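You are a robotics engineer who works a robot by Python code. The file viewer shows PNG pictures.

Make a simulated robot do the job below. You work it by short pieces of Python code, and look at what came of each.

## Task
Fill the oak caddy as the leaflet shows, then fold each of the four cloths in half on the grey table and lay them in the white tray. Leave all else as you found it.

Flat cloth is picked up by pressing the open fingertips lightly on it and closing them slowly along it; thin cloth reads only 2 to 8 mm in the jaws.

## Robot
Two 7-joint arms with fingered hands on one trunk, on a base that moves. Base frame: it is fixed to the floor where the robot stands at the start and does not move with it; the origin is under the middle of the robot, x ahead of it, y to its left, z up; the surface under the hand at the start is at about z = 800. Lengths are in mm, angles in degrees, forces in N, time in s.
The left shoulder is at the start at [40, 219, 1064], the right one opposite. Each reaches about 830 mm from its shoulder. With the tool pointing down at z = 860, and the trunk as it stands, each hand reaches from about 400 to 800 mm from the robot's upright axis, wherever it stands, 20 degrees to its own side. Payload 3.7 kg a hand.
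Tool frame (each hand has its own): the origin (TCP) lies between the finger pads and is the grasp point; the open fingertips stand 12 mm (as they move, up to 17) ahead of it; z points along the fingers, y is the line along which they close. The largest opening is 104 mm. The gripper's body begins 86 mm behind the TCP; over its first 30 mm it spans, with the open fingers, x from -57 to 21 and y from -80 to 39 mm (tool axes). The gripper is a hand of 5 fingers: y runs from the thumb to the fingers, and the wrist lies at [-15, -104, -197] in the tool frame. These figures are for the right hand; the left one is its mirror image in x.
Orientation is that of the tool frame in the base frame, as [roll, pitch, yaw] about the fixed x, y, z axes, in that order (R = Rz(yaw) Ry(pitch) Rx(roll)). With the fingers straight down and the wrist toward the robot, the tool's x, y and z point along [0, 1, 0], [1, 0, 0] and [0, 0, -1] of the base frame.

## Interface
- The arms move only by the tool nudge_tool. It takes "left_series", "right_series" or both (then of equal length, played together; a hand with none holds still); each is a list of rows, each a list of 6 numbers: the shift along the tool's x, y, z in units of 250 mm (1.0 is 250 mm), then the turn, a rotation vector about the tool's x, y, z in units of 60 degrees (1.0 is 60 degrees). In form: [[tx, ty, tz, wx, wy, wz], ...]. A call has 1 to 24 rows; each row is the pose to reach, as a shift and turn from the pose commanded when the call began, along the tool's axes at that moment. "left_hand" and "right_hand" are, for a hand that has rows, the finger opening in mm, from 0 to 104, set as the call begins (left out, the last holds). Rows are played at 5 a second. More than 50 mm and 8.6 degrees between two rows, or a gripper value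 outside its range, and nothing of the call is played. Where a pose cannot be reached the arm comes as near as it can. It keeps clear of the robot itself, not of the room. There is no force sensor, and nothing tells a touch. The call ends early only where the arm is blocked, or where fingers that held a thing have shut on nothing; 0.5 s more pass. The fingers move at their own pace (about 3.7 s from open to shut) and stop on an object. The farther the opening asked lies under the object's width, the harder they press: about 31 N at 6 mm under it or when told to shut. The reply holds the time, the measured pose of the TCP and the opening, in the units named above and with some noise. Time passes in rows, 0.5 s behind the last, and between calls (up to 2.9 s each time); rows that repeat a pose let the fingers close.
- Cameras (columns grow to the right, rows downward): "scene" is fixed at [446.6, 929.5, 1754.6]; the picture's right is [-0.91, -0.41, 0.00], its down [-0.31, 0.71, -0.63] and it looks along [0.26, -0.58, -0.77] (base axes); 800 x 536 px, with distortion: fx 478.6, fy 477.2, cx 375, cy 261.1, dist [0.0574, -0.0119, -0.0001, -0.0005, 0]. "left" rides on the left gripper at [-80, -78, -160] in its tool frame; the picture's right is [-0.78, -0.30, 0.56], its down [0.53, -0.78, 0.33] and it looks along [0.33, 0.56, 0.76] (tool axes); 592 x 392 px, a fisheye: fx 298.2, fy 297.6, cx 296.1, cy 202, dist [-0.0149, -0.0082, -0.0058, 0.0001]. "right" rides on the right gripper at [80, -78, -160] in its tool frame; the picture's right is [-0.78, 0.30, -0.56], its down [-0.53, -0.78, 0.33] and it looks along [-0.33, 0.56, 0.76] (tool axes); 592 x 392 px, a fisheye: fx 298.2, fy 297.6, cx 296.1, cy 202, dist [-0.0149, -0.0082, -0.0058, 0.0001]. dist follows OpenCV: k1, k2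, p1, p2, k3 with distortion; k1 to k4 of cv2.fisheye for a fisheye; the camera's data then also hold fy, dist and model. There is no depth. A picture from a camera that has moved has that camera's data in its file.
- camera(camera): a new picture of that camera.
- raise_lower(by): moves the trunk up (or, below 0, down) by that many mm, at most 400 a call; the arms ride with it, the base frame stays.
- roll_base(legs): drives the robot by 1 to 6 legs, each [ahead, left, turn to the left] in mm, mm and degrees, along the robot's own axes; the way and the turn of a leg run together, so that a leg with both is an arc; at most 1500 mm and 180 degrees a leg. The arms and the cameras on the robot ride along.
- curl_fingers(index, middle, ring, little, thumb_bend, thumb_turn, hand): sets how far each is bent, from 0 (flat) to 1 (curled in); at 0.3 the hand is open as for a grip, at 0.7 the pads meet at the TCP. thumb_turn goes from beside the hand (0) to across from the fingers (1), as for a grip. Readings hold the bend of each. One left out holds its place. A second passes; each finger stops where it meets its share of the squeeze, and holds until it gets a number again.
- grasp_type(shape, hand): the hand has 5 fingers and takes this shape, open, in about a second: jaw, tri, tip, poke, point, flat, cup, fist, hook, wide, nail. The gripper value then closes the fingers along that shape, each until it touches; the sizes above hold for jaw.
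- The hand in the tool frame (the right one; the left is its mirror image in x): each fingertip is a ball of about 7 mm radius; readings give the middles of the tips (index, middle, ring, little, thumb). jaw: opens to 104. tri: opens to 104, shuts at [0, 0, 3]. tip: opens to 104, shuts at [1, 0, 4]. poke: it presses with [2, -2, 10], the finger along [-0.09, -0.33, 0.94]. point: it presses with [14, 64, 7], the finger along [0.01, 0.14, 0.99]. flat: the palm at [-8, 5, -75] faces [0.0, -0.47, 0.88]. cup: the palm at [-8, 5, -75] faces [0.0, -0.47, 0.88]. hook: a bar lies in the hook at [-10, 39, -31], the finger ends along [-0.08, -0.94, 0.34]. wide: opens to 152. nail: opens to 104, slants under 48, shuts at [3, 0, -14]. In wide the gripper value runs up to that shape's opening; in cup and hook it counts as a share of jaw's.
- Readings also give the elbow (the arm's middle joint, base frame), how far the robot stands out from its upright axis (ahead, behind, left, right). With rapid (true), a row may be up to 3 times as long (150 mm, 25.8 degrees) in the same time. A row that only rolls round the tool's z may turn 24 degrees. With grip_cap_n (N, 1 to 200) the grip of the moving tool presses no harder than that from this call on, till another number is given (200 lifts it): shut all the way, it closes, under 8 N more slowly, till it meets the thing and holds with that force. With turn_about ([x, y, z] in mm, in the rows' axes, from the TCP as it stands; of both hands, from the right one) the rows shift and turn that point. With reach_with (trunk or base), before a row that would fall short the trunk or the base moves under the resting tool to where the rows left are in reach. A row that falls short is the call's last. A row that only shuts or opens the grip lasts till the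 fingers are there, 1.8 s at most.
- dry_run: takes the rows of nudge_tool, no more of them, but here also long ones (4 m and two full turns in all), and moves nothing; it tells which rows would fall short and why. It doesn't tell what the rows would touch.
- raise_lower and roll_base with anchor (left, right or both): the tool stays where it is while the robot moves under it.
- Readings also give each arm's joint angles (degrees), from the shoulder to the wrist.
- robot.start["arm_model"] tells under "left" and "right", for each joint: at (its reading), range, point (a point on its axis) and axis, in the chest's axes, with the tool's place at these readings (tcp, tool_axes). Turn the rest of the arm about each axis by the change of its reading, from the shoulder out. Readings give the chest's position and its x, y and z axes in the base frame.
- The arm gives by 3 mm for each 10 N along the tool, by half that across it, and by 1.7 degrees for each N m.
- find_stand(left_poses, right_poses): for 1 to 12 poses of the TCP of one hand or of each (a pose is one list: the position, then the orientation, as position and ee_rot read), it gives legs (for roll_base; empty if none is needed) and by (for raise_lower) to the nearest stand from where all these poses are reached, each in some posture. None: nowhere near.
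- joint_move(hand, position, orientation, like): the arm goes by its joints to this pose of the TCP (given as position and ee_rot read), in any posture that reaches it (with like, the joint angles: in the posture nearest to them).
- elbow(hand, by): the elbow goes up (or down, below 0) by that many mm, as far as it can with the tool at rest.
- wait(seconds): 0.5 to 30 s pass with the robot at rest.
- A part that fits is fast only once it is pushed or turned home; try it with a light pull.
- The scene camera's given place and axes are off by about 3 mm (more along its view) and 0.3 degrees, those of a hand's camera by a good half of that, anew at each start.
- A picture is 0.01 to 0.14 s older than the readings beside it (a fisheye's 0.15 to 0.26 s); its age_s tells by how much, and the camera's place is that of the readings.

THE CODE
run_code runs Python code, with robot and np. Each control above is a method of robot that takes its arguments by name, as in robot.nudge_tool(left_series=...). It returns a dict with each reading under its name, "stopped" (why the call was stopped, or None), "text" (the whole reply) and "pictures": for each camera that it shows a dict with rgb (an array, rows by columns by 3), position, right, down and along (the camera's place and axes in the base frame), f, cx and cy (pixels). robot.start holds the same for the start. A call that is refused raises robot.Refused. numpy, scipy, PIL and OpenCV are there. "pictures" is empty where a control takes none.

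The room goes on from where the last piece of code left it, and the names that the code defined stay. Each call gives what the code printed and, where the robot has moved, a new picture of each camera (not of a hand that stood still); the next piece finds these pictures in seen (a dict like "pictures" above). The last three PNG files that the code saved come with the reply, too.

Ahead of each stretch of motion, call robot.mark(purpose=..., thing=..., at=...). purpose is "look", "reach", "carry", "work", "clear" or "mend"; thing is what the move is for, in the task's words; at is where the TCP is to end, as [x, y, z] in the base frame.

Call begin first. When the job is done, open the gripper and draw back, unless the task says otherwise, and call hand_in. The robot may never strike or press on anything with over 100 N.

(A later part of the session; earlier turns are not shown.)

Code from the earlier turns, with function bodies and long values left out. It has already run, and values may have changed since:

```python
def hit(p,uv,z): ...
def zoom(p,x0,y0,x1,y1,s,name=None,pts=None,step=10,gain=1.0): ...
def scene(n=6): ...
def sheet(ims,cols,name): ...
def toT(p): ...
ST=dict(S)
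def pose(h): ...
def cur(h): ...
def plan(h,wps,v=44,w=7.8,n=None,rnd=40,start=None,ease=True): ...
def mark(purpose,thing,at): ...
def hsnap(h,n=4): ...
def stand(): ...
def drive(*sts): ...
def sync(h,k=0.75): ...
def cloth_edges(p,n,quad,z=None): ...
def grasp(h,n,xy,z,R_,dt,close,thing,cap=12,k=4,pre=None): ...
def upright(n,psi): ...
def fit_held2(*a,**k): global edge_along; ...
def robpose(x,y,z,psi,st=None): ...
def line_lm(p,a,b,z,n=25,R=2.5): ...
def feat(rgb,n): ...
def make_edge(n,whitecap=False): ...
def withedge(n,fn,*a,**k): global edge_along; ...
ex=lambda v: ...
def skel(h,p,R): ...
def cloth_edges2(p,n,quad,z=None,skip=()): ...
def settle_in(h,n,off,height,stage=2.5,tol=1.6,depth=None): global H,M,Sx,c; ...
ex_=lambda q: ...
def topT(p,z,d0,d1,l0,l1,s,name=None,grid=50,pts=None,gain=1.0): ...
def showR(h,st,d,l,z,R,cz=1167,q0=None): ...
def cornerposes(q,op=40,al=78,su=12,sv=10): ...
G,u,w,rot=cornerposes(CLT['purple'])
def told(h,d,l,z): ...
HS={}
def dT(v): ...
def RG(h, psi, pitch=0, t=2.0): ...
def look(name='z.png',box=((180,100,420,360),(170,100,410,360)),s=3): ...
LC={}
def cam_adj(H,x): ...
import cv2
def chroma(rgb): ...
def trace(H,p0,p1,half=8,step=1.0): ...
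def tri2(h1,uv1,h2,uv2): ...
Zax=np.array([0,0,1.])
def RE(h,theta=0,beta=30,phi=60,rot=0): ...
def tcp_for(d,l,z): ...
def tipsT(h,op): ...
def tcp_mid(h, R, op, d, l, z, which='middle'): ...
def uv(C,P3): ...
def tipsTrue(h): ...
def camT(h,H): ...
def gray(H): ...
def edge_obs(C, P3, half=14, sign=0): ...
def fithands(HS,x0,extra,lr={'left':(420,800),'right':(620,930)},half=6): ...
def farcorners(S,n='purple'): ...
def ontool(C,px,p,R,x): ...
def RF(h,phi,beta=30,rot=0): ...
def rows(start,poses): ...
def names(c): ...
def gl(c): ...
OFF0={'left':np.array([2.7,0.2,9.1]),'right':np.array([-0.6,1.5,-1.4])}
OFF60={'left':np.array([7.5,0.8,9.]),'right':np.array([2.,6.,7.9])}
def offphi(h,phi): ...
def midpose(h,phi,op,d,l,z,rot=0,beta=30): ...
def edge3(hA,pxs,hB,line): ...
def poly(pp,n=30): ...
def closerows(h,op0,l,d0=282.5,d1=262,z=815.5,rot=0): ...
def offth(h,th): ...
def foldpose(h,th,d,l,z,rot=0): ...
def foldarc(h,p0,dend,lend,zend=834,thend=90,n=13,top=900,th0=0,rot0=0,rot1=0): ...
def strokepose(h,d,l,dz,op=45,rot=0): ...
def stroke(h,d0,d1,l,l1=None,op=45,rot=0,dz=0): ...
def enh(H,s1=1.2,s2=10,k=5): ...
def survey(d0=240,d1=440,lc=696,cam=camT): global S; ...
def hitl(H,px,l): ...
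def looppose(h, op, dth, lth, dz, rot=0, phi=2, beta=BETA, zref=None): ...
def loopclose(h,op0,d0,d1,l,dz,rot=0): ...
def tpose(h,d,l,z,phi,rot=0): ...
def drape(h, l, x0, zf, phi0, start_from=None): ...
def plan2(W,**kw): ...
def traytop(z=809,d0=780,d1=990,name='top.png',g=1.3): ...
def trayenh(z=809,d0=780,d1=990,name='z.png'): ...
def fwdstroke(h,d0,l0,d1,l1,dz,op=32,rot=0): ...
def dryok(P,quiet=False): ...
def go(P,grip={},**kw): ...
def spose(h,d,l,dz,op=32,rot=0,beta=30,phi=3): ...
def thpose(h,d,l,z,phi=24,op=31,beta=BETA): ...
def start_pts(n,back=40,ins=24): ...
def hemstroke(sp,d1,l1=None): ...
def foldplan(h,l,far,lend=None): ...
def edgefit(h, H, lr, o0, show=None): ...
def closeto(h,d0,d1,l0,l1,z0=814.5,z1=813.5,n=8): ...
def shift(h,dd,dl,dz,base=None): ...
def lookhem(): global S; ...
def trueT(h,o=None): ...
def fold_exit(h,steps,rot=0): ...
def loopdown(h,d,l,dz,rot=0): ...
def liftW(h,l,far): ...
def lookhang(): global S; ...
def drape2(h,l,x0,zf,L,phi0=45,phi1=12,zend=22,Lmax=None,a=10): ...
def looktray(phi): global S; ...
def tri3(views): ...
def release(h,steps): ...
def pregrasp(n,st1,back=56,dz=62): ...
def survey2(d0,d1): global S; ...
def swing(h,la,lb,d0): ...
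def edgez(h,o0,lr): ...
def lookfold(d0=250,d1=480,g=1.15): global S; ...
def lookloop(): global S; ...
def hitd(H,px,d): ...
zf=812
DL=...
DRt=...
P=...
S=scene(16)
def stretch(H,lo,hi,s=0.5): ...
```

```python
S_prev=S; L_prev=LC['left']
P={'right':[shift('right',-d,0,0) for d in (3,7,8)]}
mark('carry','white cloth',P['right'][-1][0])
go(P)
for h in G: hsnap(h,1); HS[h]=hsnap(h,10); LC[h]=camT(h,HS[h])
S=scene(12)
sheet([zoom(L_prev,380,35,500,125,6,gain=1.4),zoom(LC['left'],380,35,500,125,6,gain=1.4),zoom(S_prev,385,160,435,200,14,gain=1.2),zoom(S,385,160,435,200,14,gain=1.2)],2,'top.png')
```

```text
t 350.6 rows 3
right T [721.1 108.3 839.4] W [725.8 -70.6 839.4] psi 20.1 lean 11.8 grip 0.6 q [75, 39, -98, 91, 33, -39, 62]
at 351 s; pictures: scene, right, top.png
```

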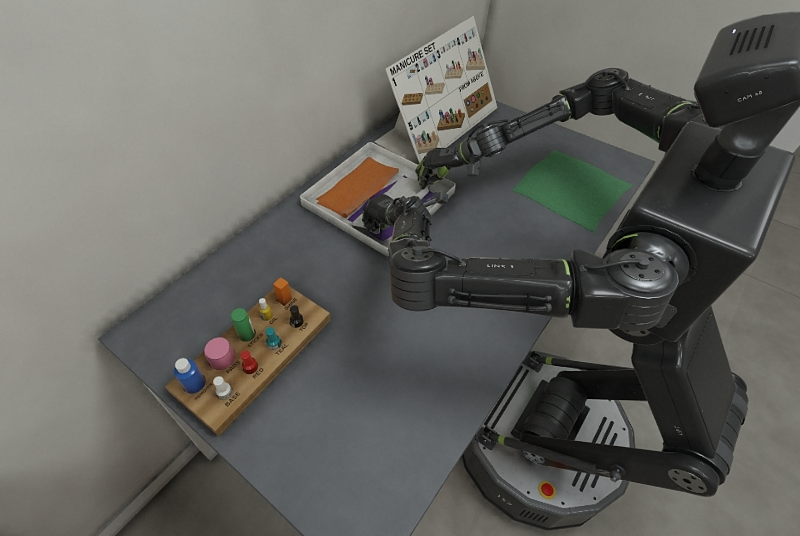

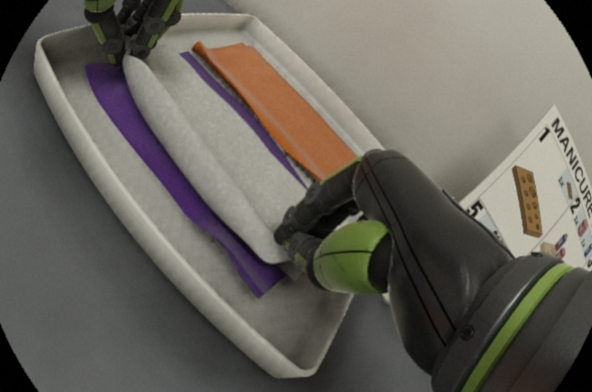

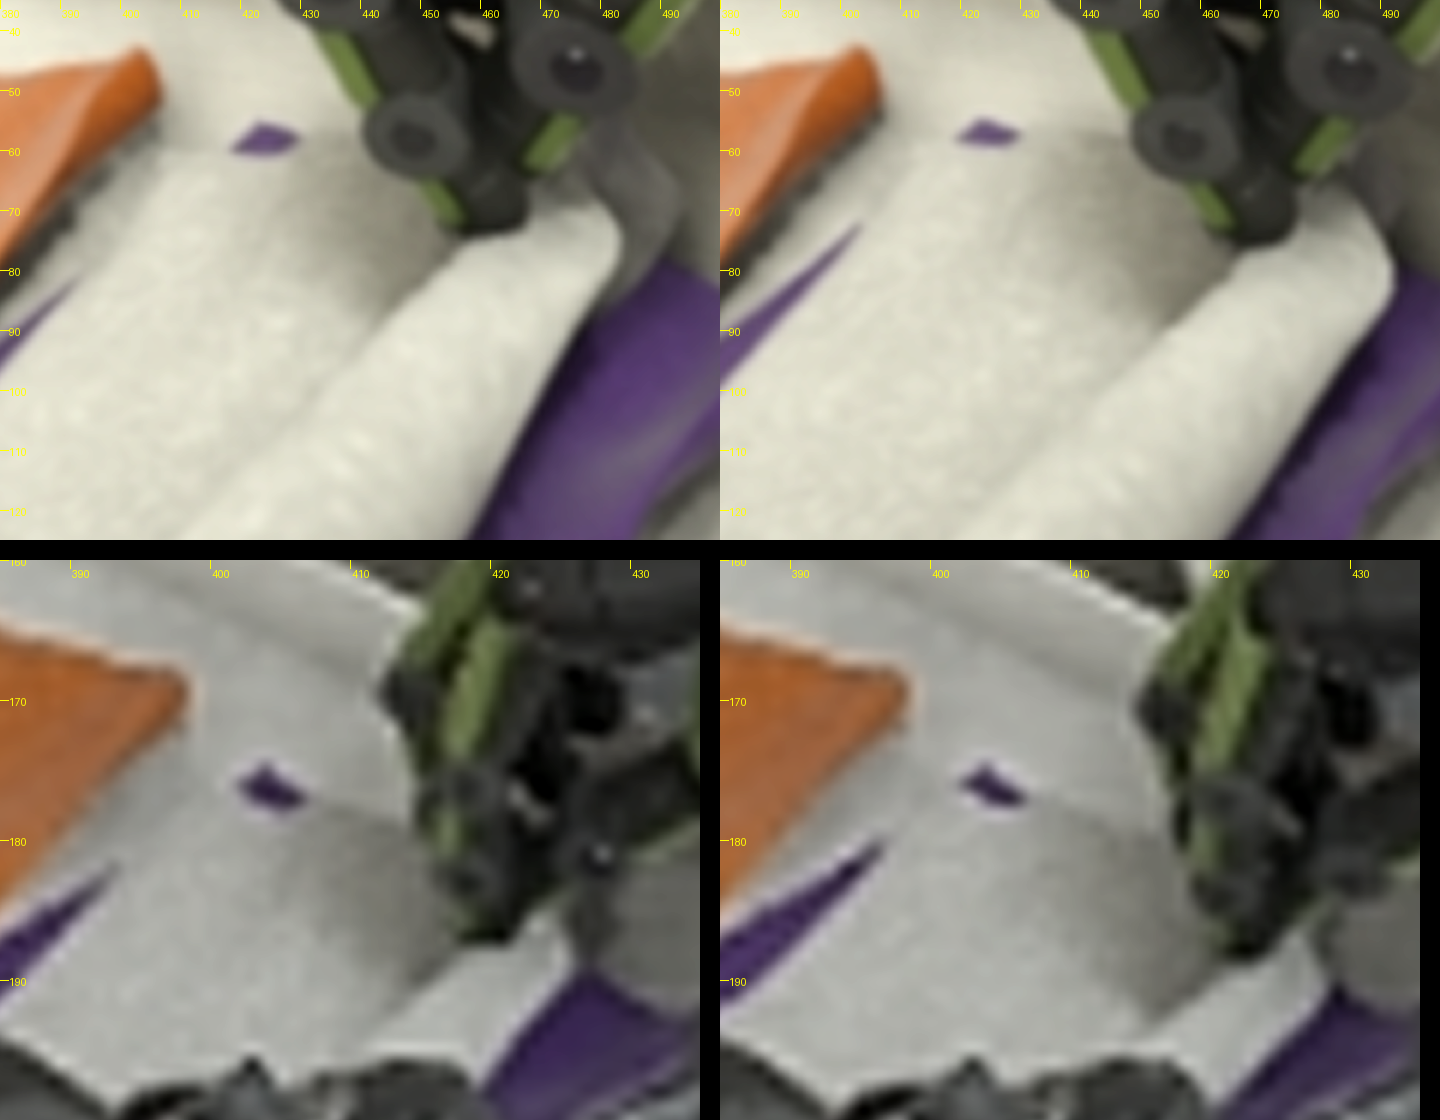

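```python
P={'right':[shift('right',-d,0,0) for d in (3,8,9)]}
go(P)
RL=((1,0),(4,0),(7,0.5),(10,2),(12,6),(14,13),(17,24),(20,36),(22,44))
RR=((0,0),(0,0),(0,1),(0,3),(0,7),(1,14),(3,25),(6,37),(8,44))
P={'left':release('left',RL),'right':release('right',RR)}
mark('clear','white cloth',P['right'][-1][0])
go(P,{'left':30,'right':26})
looktray(12)
traytop(816,670,880,'t2.png',g=1.1)
```

```text
t 351.6 rows 3
right T [712.9 108.1 839.5] W [717.8 -68.8 839.5] psi 20.0 lean 11.9 grip 0.6 q [74, 40, -98, 93, 32, -40, 63]
t 353.9 rows 9
left T [705.8 319.9 873.6] W [762.5 138.3 873.6] psi -20.0 lean 11.9 grip 31.2 q [87, 35, -109, 96, 34, -41, 73]
right T [705.4 105.6 883.3] W [709.9 -69.4 883.3] psi 20.0 lean 11.9 grip 25.2 q [80, 42, -98, 99, 37, -43, 61]
at 354 s; pictures: scene, right, left, z.png, top.png, t2.png
```

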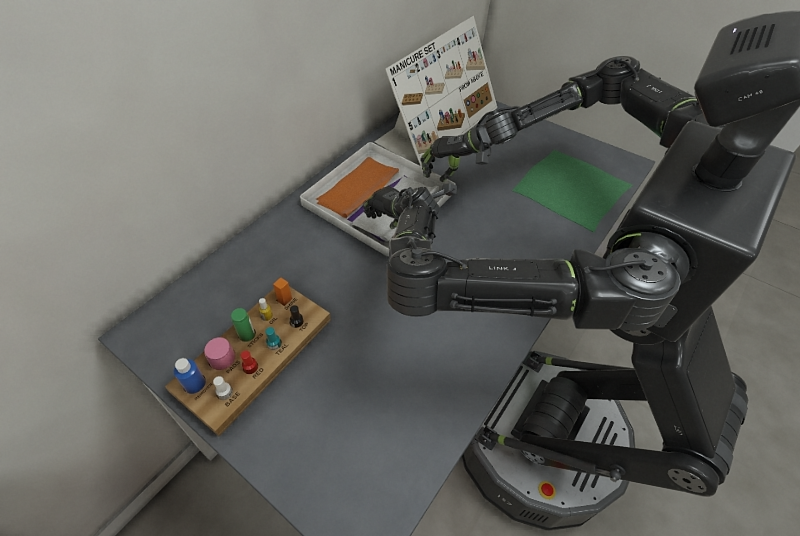

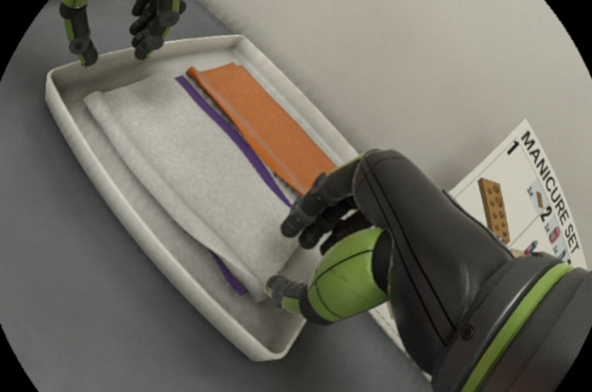

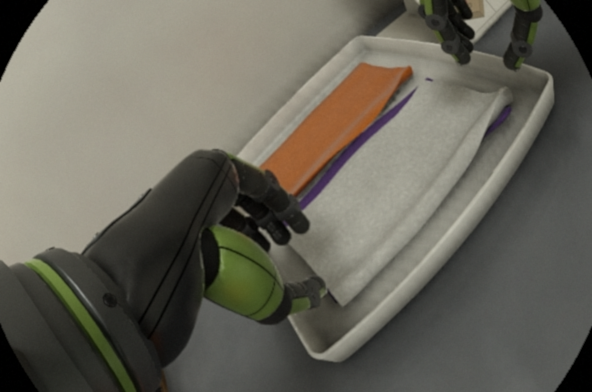

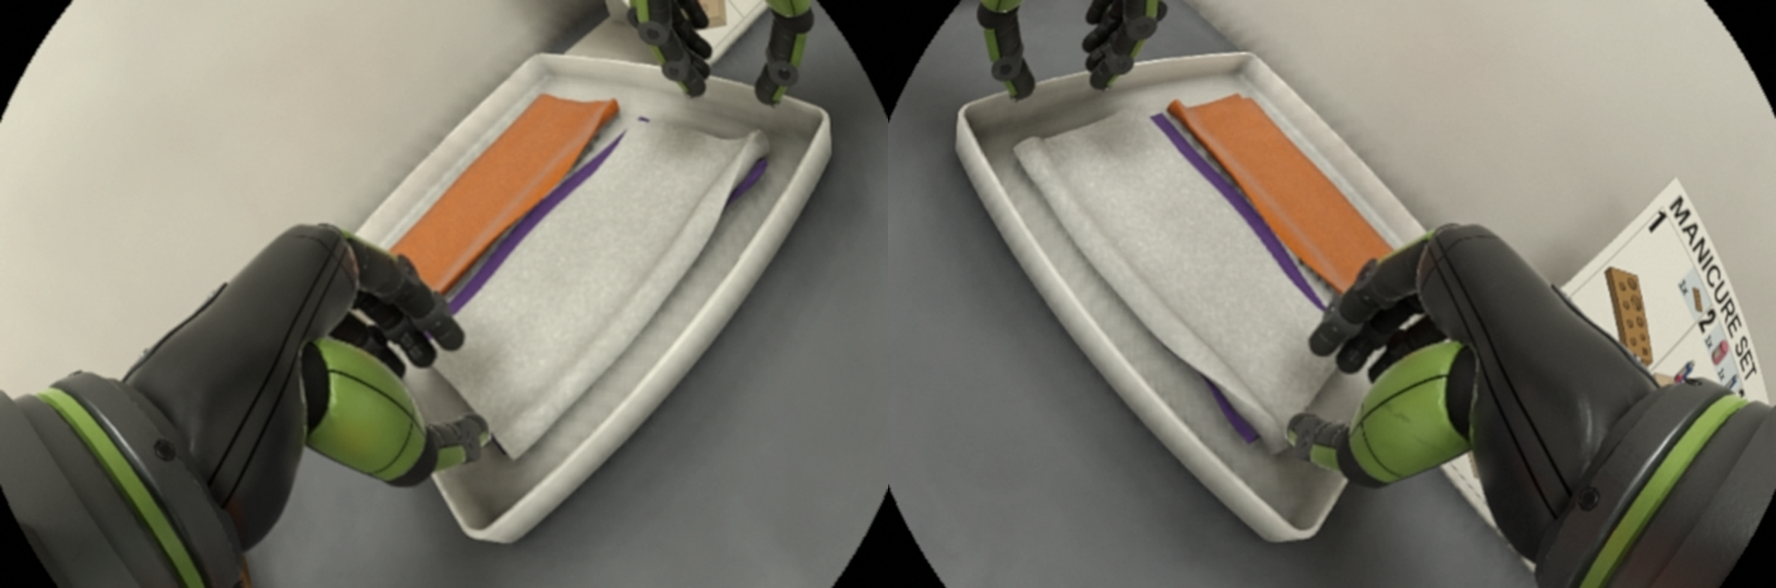

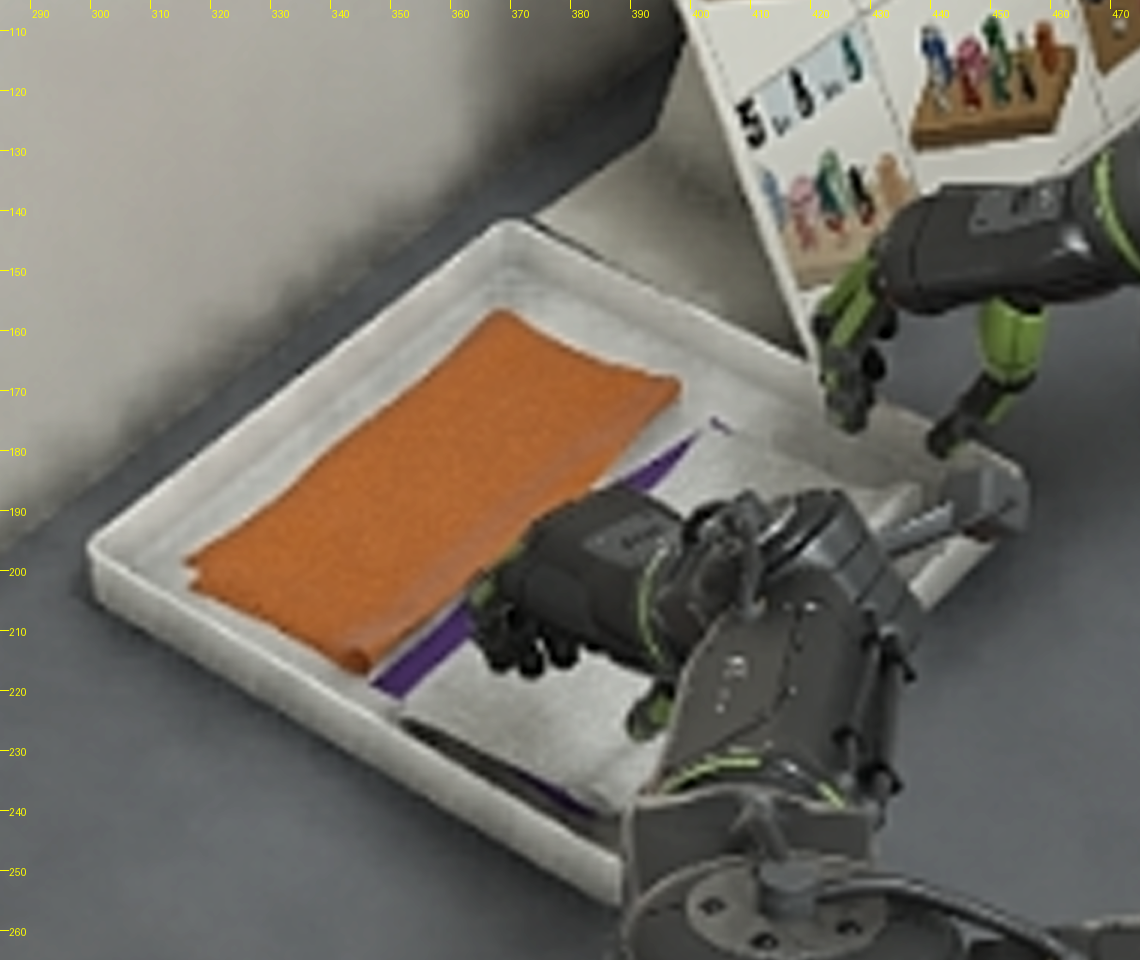

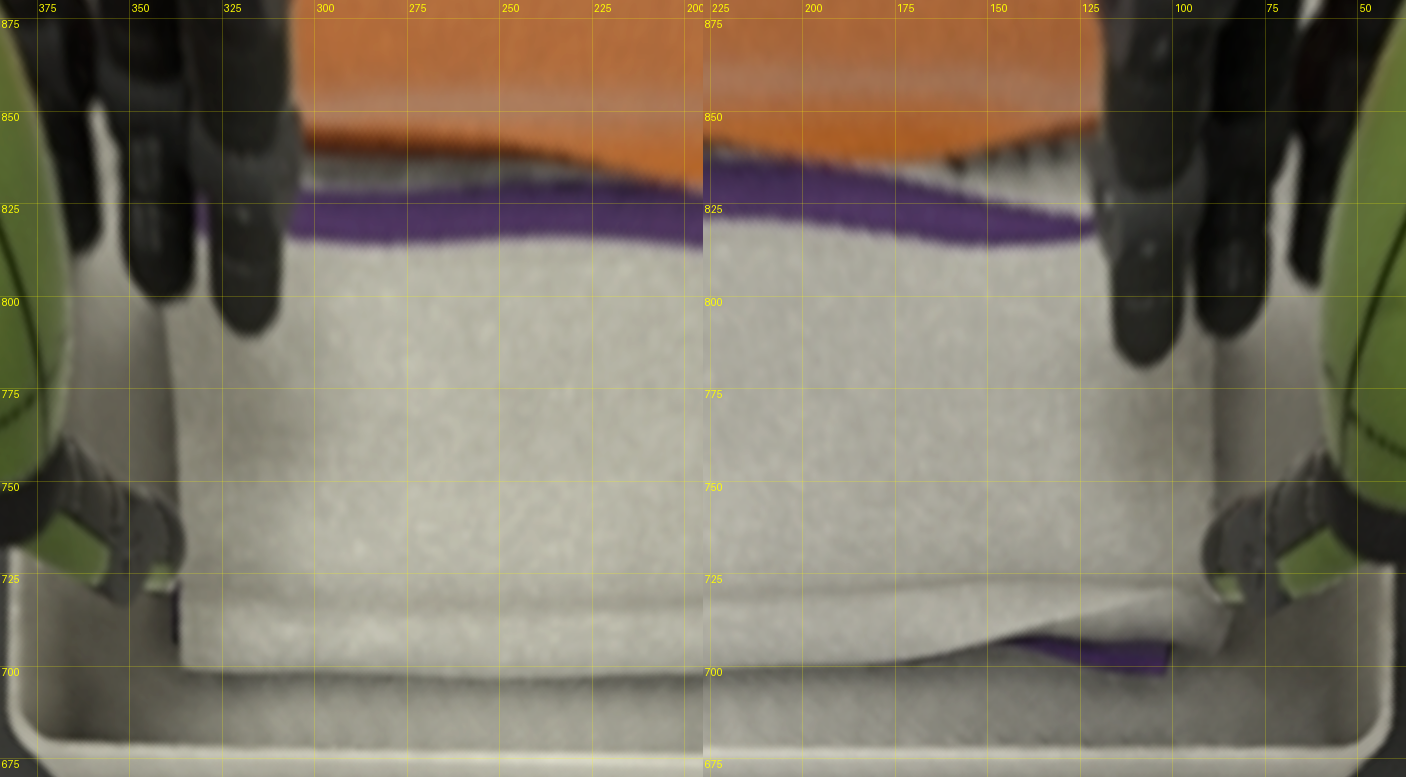

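```python
for h in G: sync(h)
st1=(-180,-156,0)
def pregrasp(n,st1,back=58,dz=62):
    sp=start_pts(n,back); s0=stand(); W={}
    for h in G:
        p,R=strokepose(h,sp[h][0]+s0[0]-st1[0],sp[h][1]+s0[1]-st1[1],dz)
        W[h]=[(p+Zax*4,R)]
    return W
W=pregrasp('green',st1)
P=plan2(W,v=36)
for h in G: print([np.round(toT(p)).astype(int).tolist() for p,R in P[h]])
mark('clear','white cloth',W['right'][-1][0])
go(P,{'left':45,'right':45})
print({k:v for k,v in ST.items() if 'stand' in k or 'out' in k or 'elbow' in k})
print(start_pts('green',58))
```

```text
[[693, 320, 874], [666, 321, 873], [639, 323, 873], [616, 323, 873], [608, 324, 873]]
[[692, 106, 883], [663, 107, 882], [634, 108, 881], [609, 109, 880], [600, 110, 879]]
t 355.5 rows 5
left T [608.2 324.3 871.8] W [668.9 166.4 871.8] psi -29.7 lean 0.0 grip 44.4 q [94, 40, -116, 111, 50, -43, 62]
right T [599.6 109.3 879.5] W [608.2 -40.1 879.5] psi 29.7 lean 0.3 grip 42.9 q [85, 48, -103, 114, 50, -50, 53]
{'left_elbow': [557.9, 517.1, 1186.0], 'right_elbow': [327.0, -301.1, 1150.2], 'stands out': [560.0, 340.0, 480.0, 510.0], "right joints allow a turn about the tool's z of": [130.0, -190.0], "left joints allow a turn about the tool's z of": [20.0, -140.0], 'right hand out of reach, approached as far as the arm can': 'row 3 (row 3: the arm is stretched; short by 15.0 mm and 0.0 degrees)'}
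{'left': array([343. , -61.5]), 'right': array([ 331.9, -264. ])}
at 356 s; pictures: scene, right, left
```

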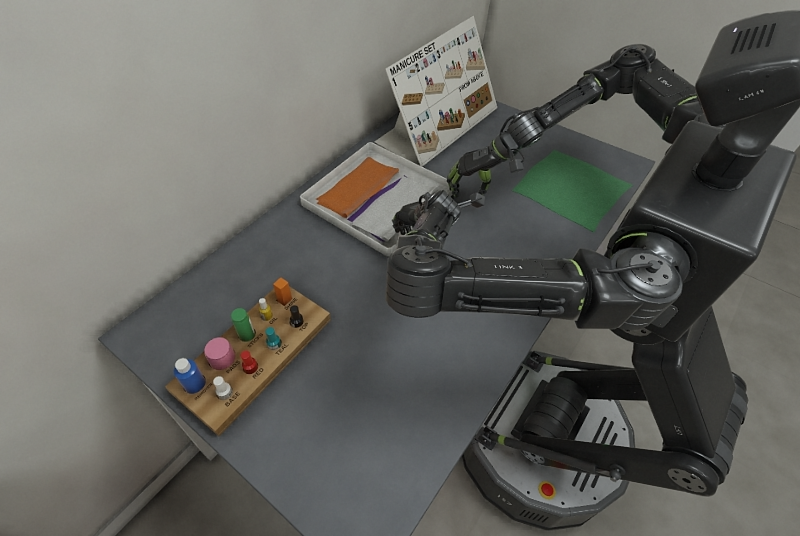

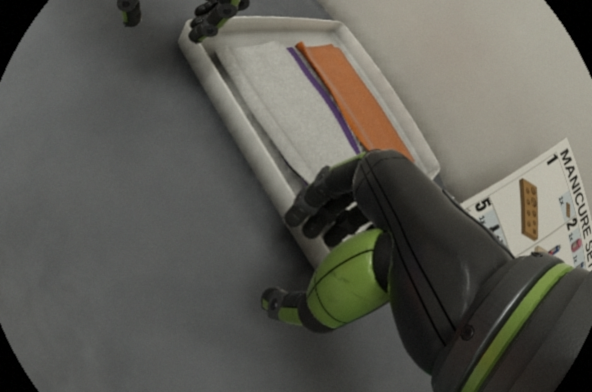

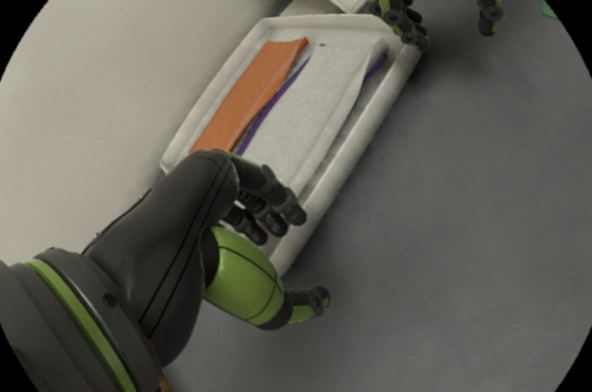

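```python
sp=start_pts('green',58)
mark('reach','green cloth',strokepose('right',*sp['right'],66)[0])
drive((-180,-150,0))
OFF=dict(OFF0)
survey2(230,420)
```

```text
t 358.5 stopped None stand [-181.4 -147.9   -0.4] chest [-209.1, -99.9, 1174.0]
left T [306.  -57.3 871.6] W [ 282.8 -130.1  871.6] psi -30.3 lean 0.1 grip 44.4 q [94, 40, -116, 110, 50, -43, 62]
right T [ 295.1 -271.9  879.2] W [ 220.  -335.6  879.2] psi 29.0 lean 0.3 grip 42.9 q [85, 48, -103, 114, 50, -50, 53]
at 359 s; pictures: scene, right, left, z.png, top.png
```

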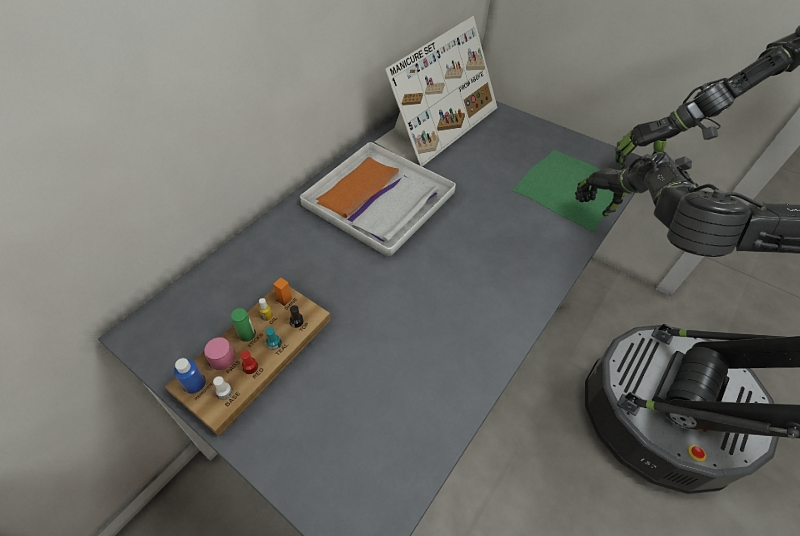

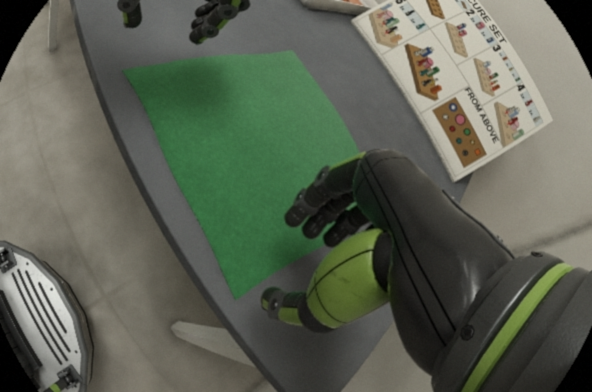

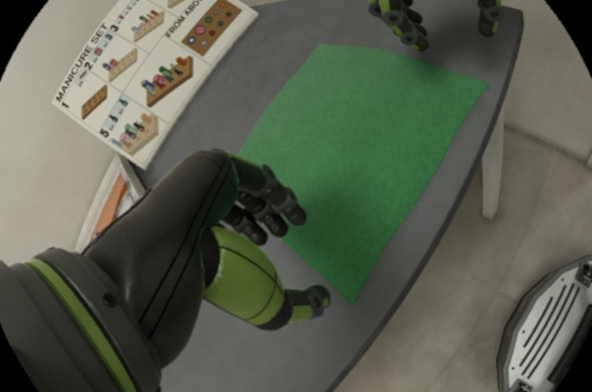

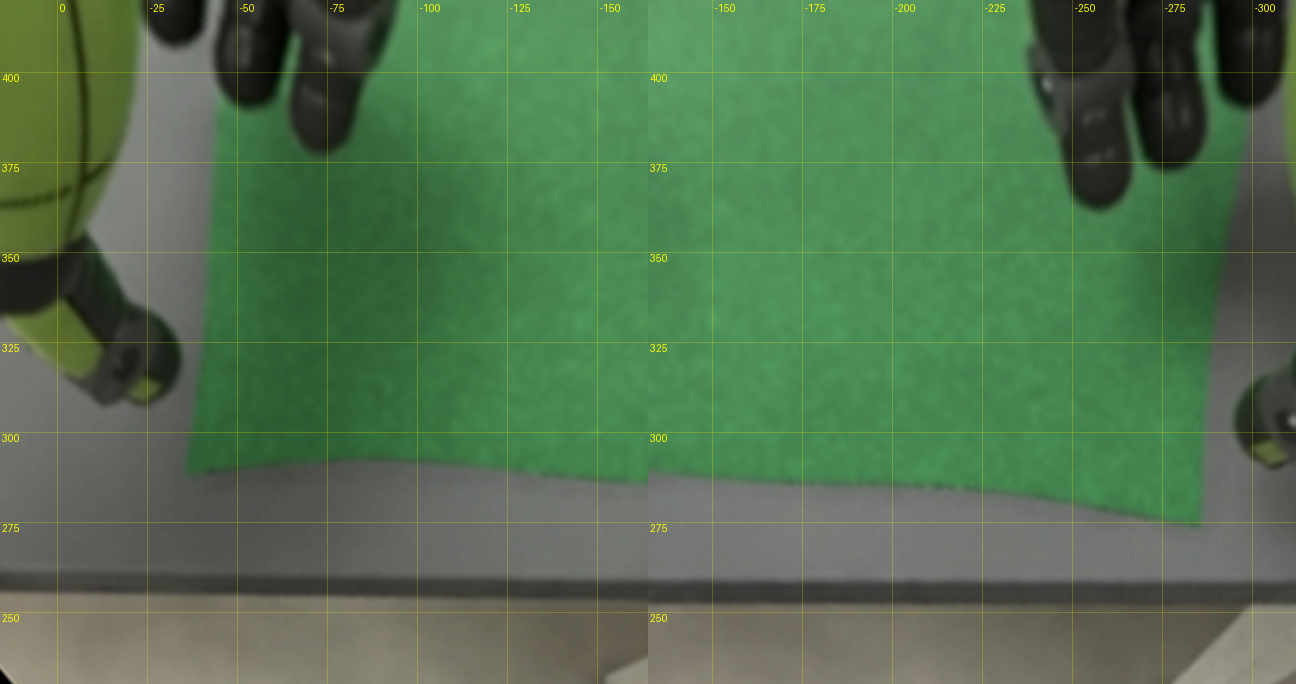

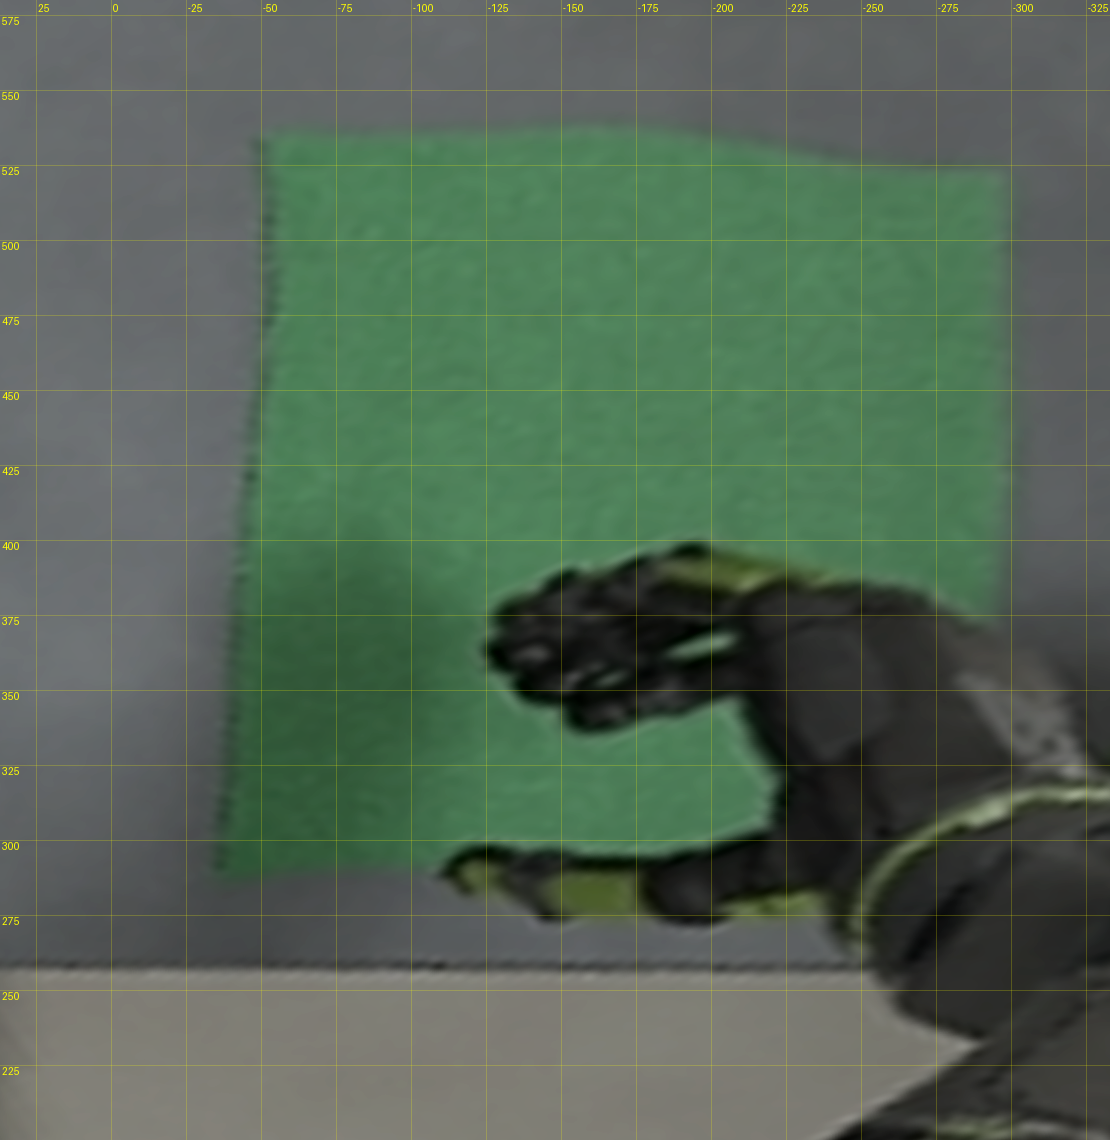

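```python
for h in G: sync(h)
sp={'left':np.array([349,-64.]),'right':np.array([335.,-266.])}; ep={'left':np.array([290.5,-63.]),'right':np.array([290.5,-265.5])}
DZ={'left':-1.2,'right':0.0}
P={h:plan(h,[strokepose(h,*sp[h],10),strokepose(h,*sp[h],DZ[h])],v=22,n=5,rnd=4)+[strokepose(h,*(sp[h]+(ep[h]-sp[h])*f),DZ[h]) for f in (0,0.13,0.36,0.63,0.87,1.0)] for h in G}
mark('work','green cloth',P['right'][-1][0])
go(P)
print({h:np.round(toT(pose(h)[0])-toT(cur(h)[0]),1) for h in G})
survey2(200,400)
```

```text
! left off by [ 0.5 -1.4  2.2] 0.3 deg
  ! right off by [-0.2 -1.1  2.4] 0.6 deg
t 361.2 rows 11
left T [257.6 -59.2 807.6] W [ 235.4 -120.2  807.6] psi -29.9 lean 0.3 grip 46.5 q [82, 42, -114, 115, 31, -47, 72]
right T [ 260.1 -273.4  815.8] W [ 185.7 -328.5  815.8] psi 29.9 lean 0.6 grip 44.1 q [74, 49, -104, 116, 35, -48, 60]
{'left': array([ 0.8, -1.3,  2.2]), 'right': array([ 0.1, -1.1,  2.4])}
at 361 s; pictures: scene, right, left, z.png, top.png
```

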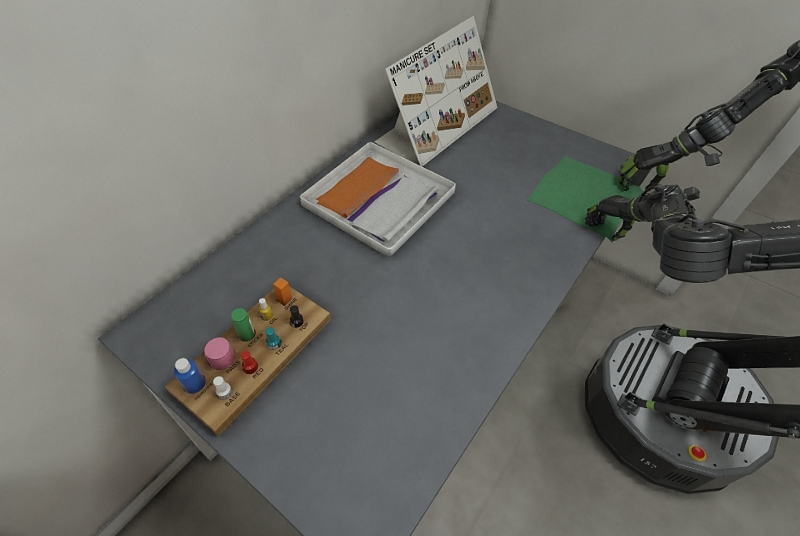

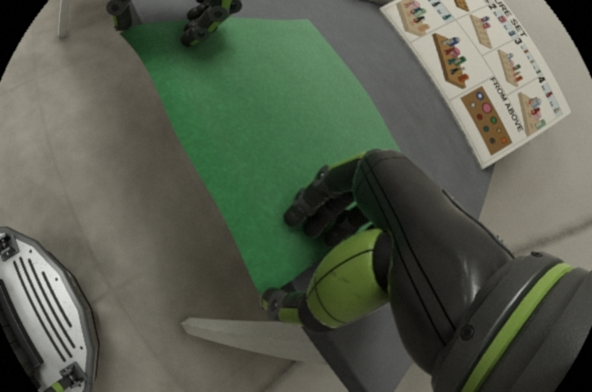

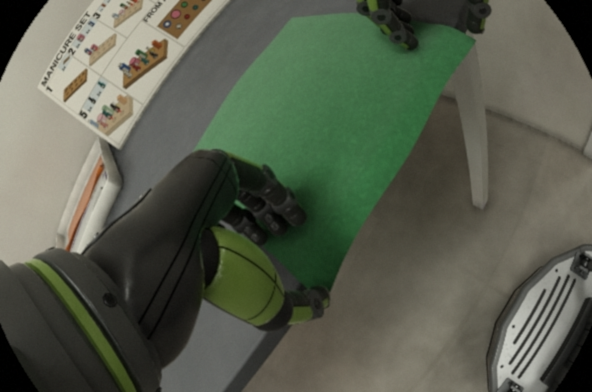

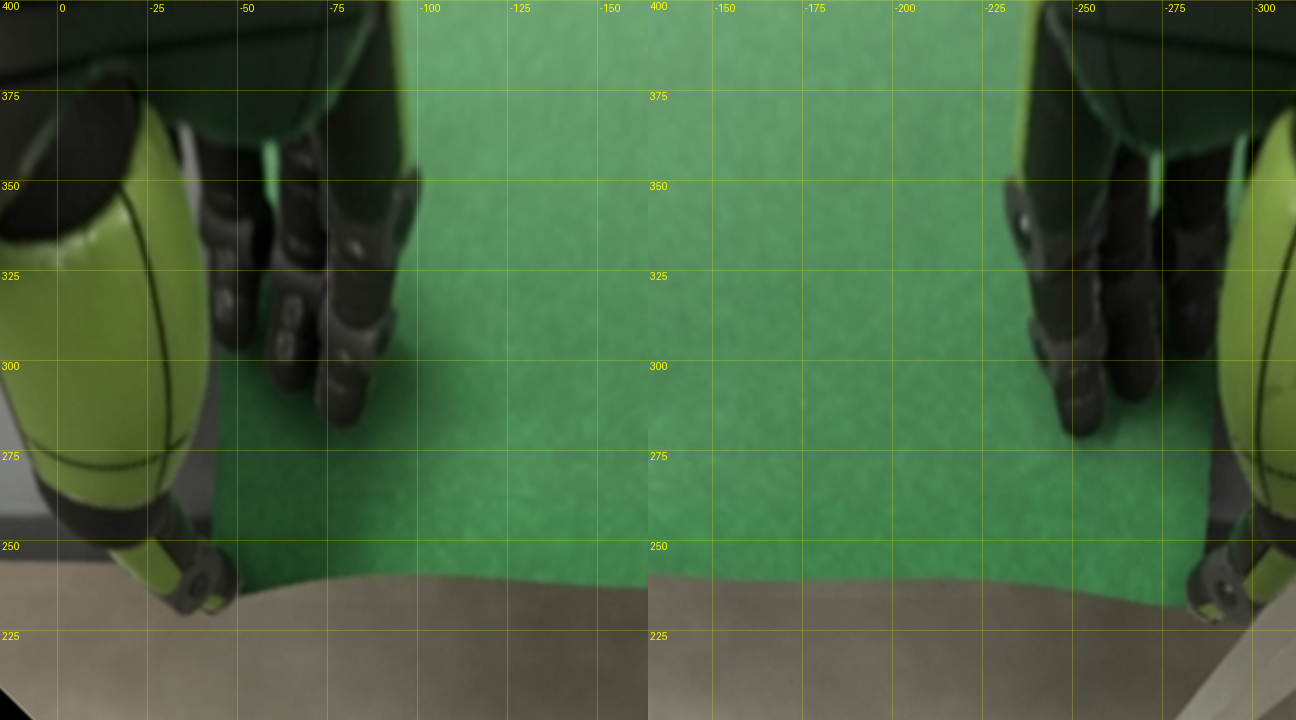

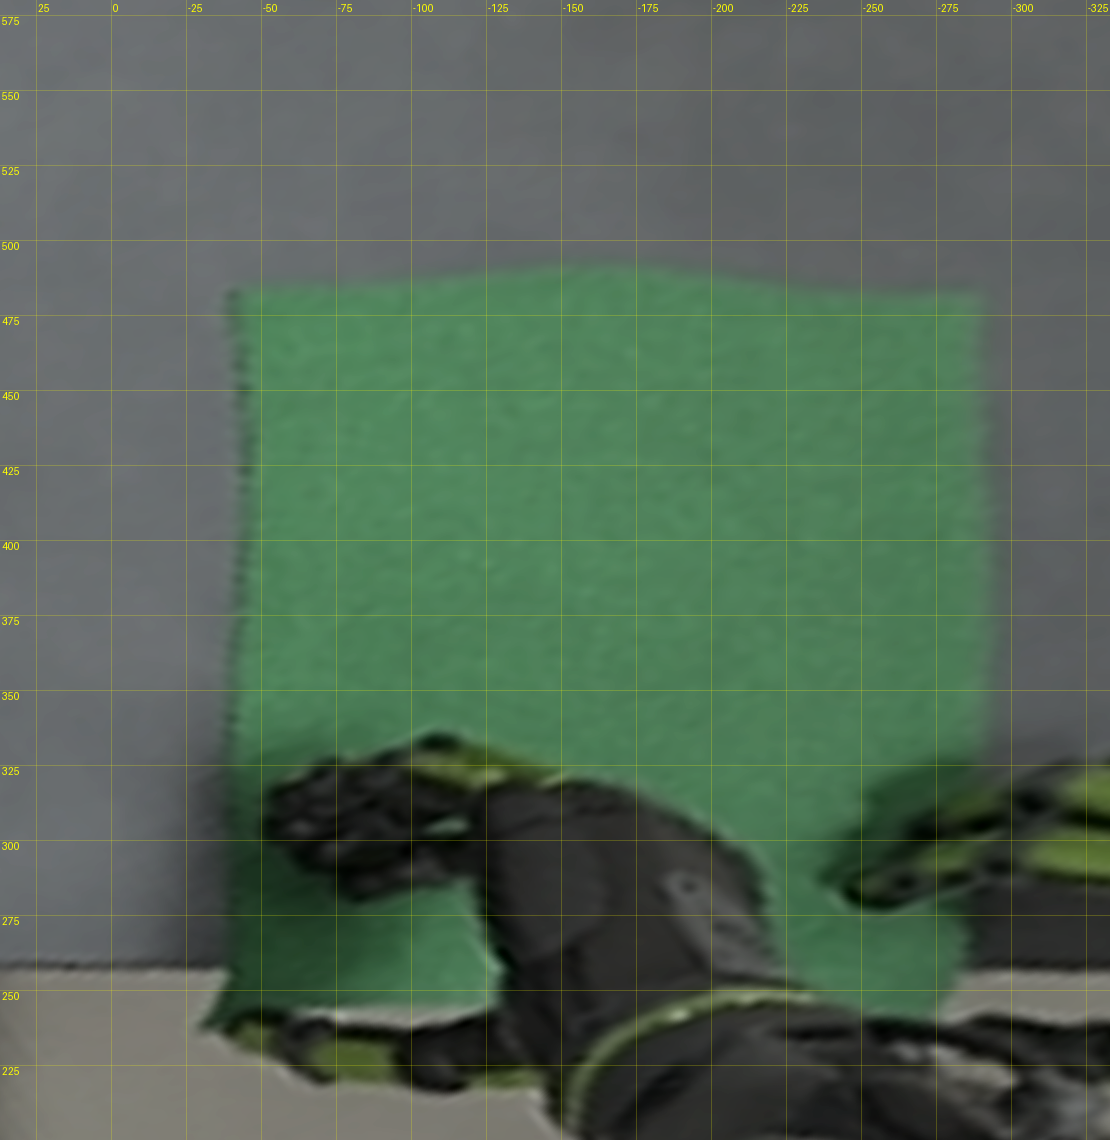

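```python
LH={'left':-57.,'right':-271.}
SW3=((256,827,26),(256,825,34),(257,822.5,42),(260,820,50),(265,818.5,57),(272,818,60),(277,818,60))
P={h:[midpose(h,1,45,289,ep[h][1],818)]+swing(h,ep[h][1],LH[h],278) for h in G}
for h in G: P[h][1]=midpose(h,5,45,279,ep[h][1],825); P[h][2]=midpose(h,12,45,265,0.5*(ep[h][1]+LH[h]),827)
mark('reach','green cloth',P['right'][-1][0])
go(P)
OFF=dict(OFF60)
lookhem()
print('left',edgez('left',OFF60['left'],(-175,-75)),'right',edgez('right',OFF60['right'],(-250,-150)),ST['stands out'])
```

```text
t 363.9 rows 11
left T [249.2 -59.6 784. ] W [ 227.2 -118.5  784. ] psi -30.0 lean 60.0 grip 45.9 q [37, 45, -103, 98, -89, -62, 139]
right T [ 253.9 -274.   791.6] W [ 179.5 -327.6  791.6] psi 29.3 lean 60.0 grip 44.1 q [25, 50, -84, 98, -100, -52, 145]
left [[267.6, -72.5, 817.9], [276.5, -58.2, 818.1], [282.8, -42.2, 820.2], [281.3, -23.9, 828.5], [244.7, -52.7, 767.1]]
right [[267.9, -257.5, 818.1], [276.2, -271.1, 818.5], [282.3, -289.1, 820.3], [280.5, -305.4, 828.4], [244.3, -277.7, 766.9]]
left (np.float64(11.05), 31.4) right (np.float64(2.7), 28.1) [470.0, 340.0, 500.0, 520.0]
at 364 s; pictures: scene, right, left, top.png, z.png
```

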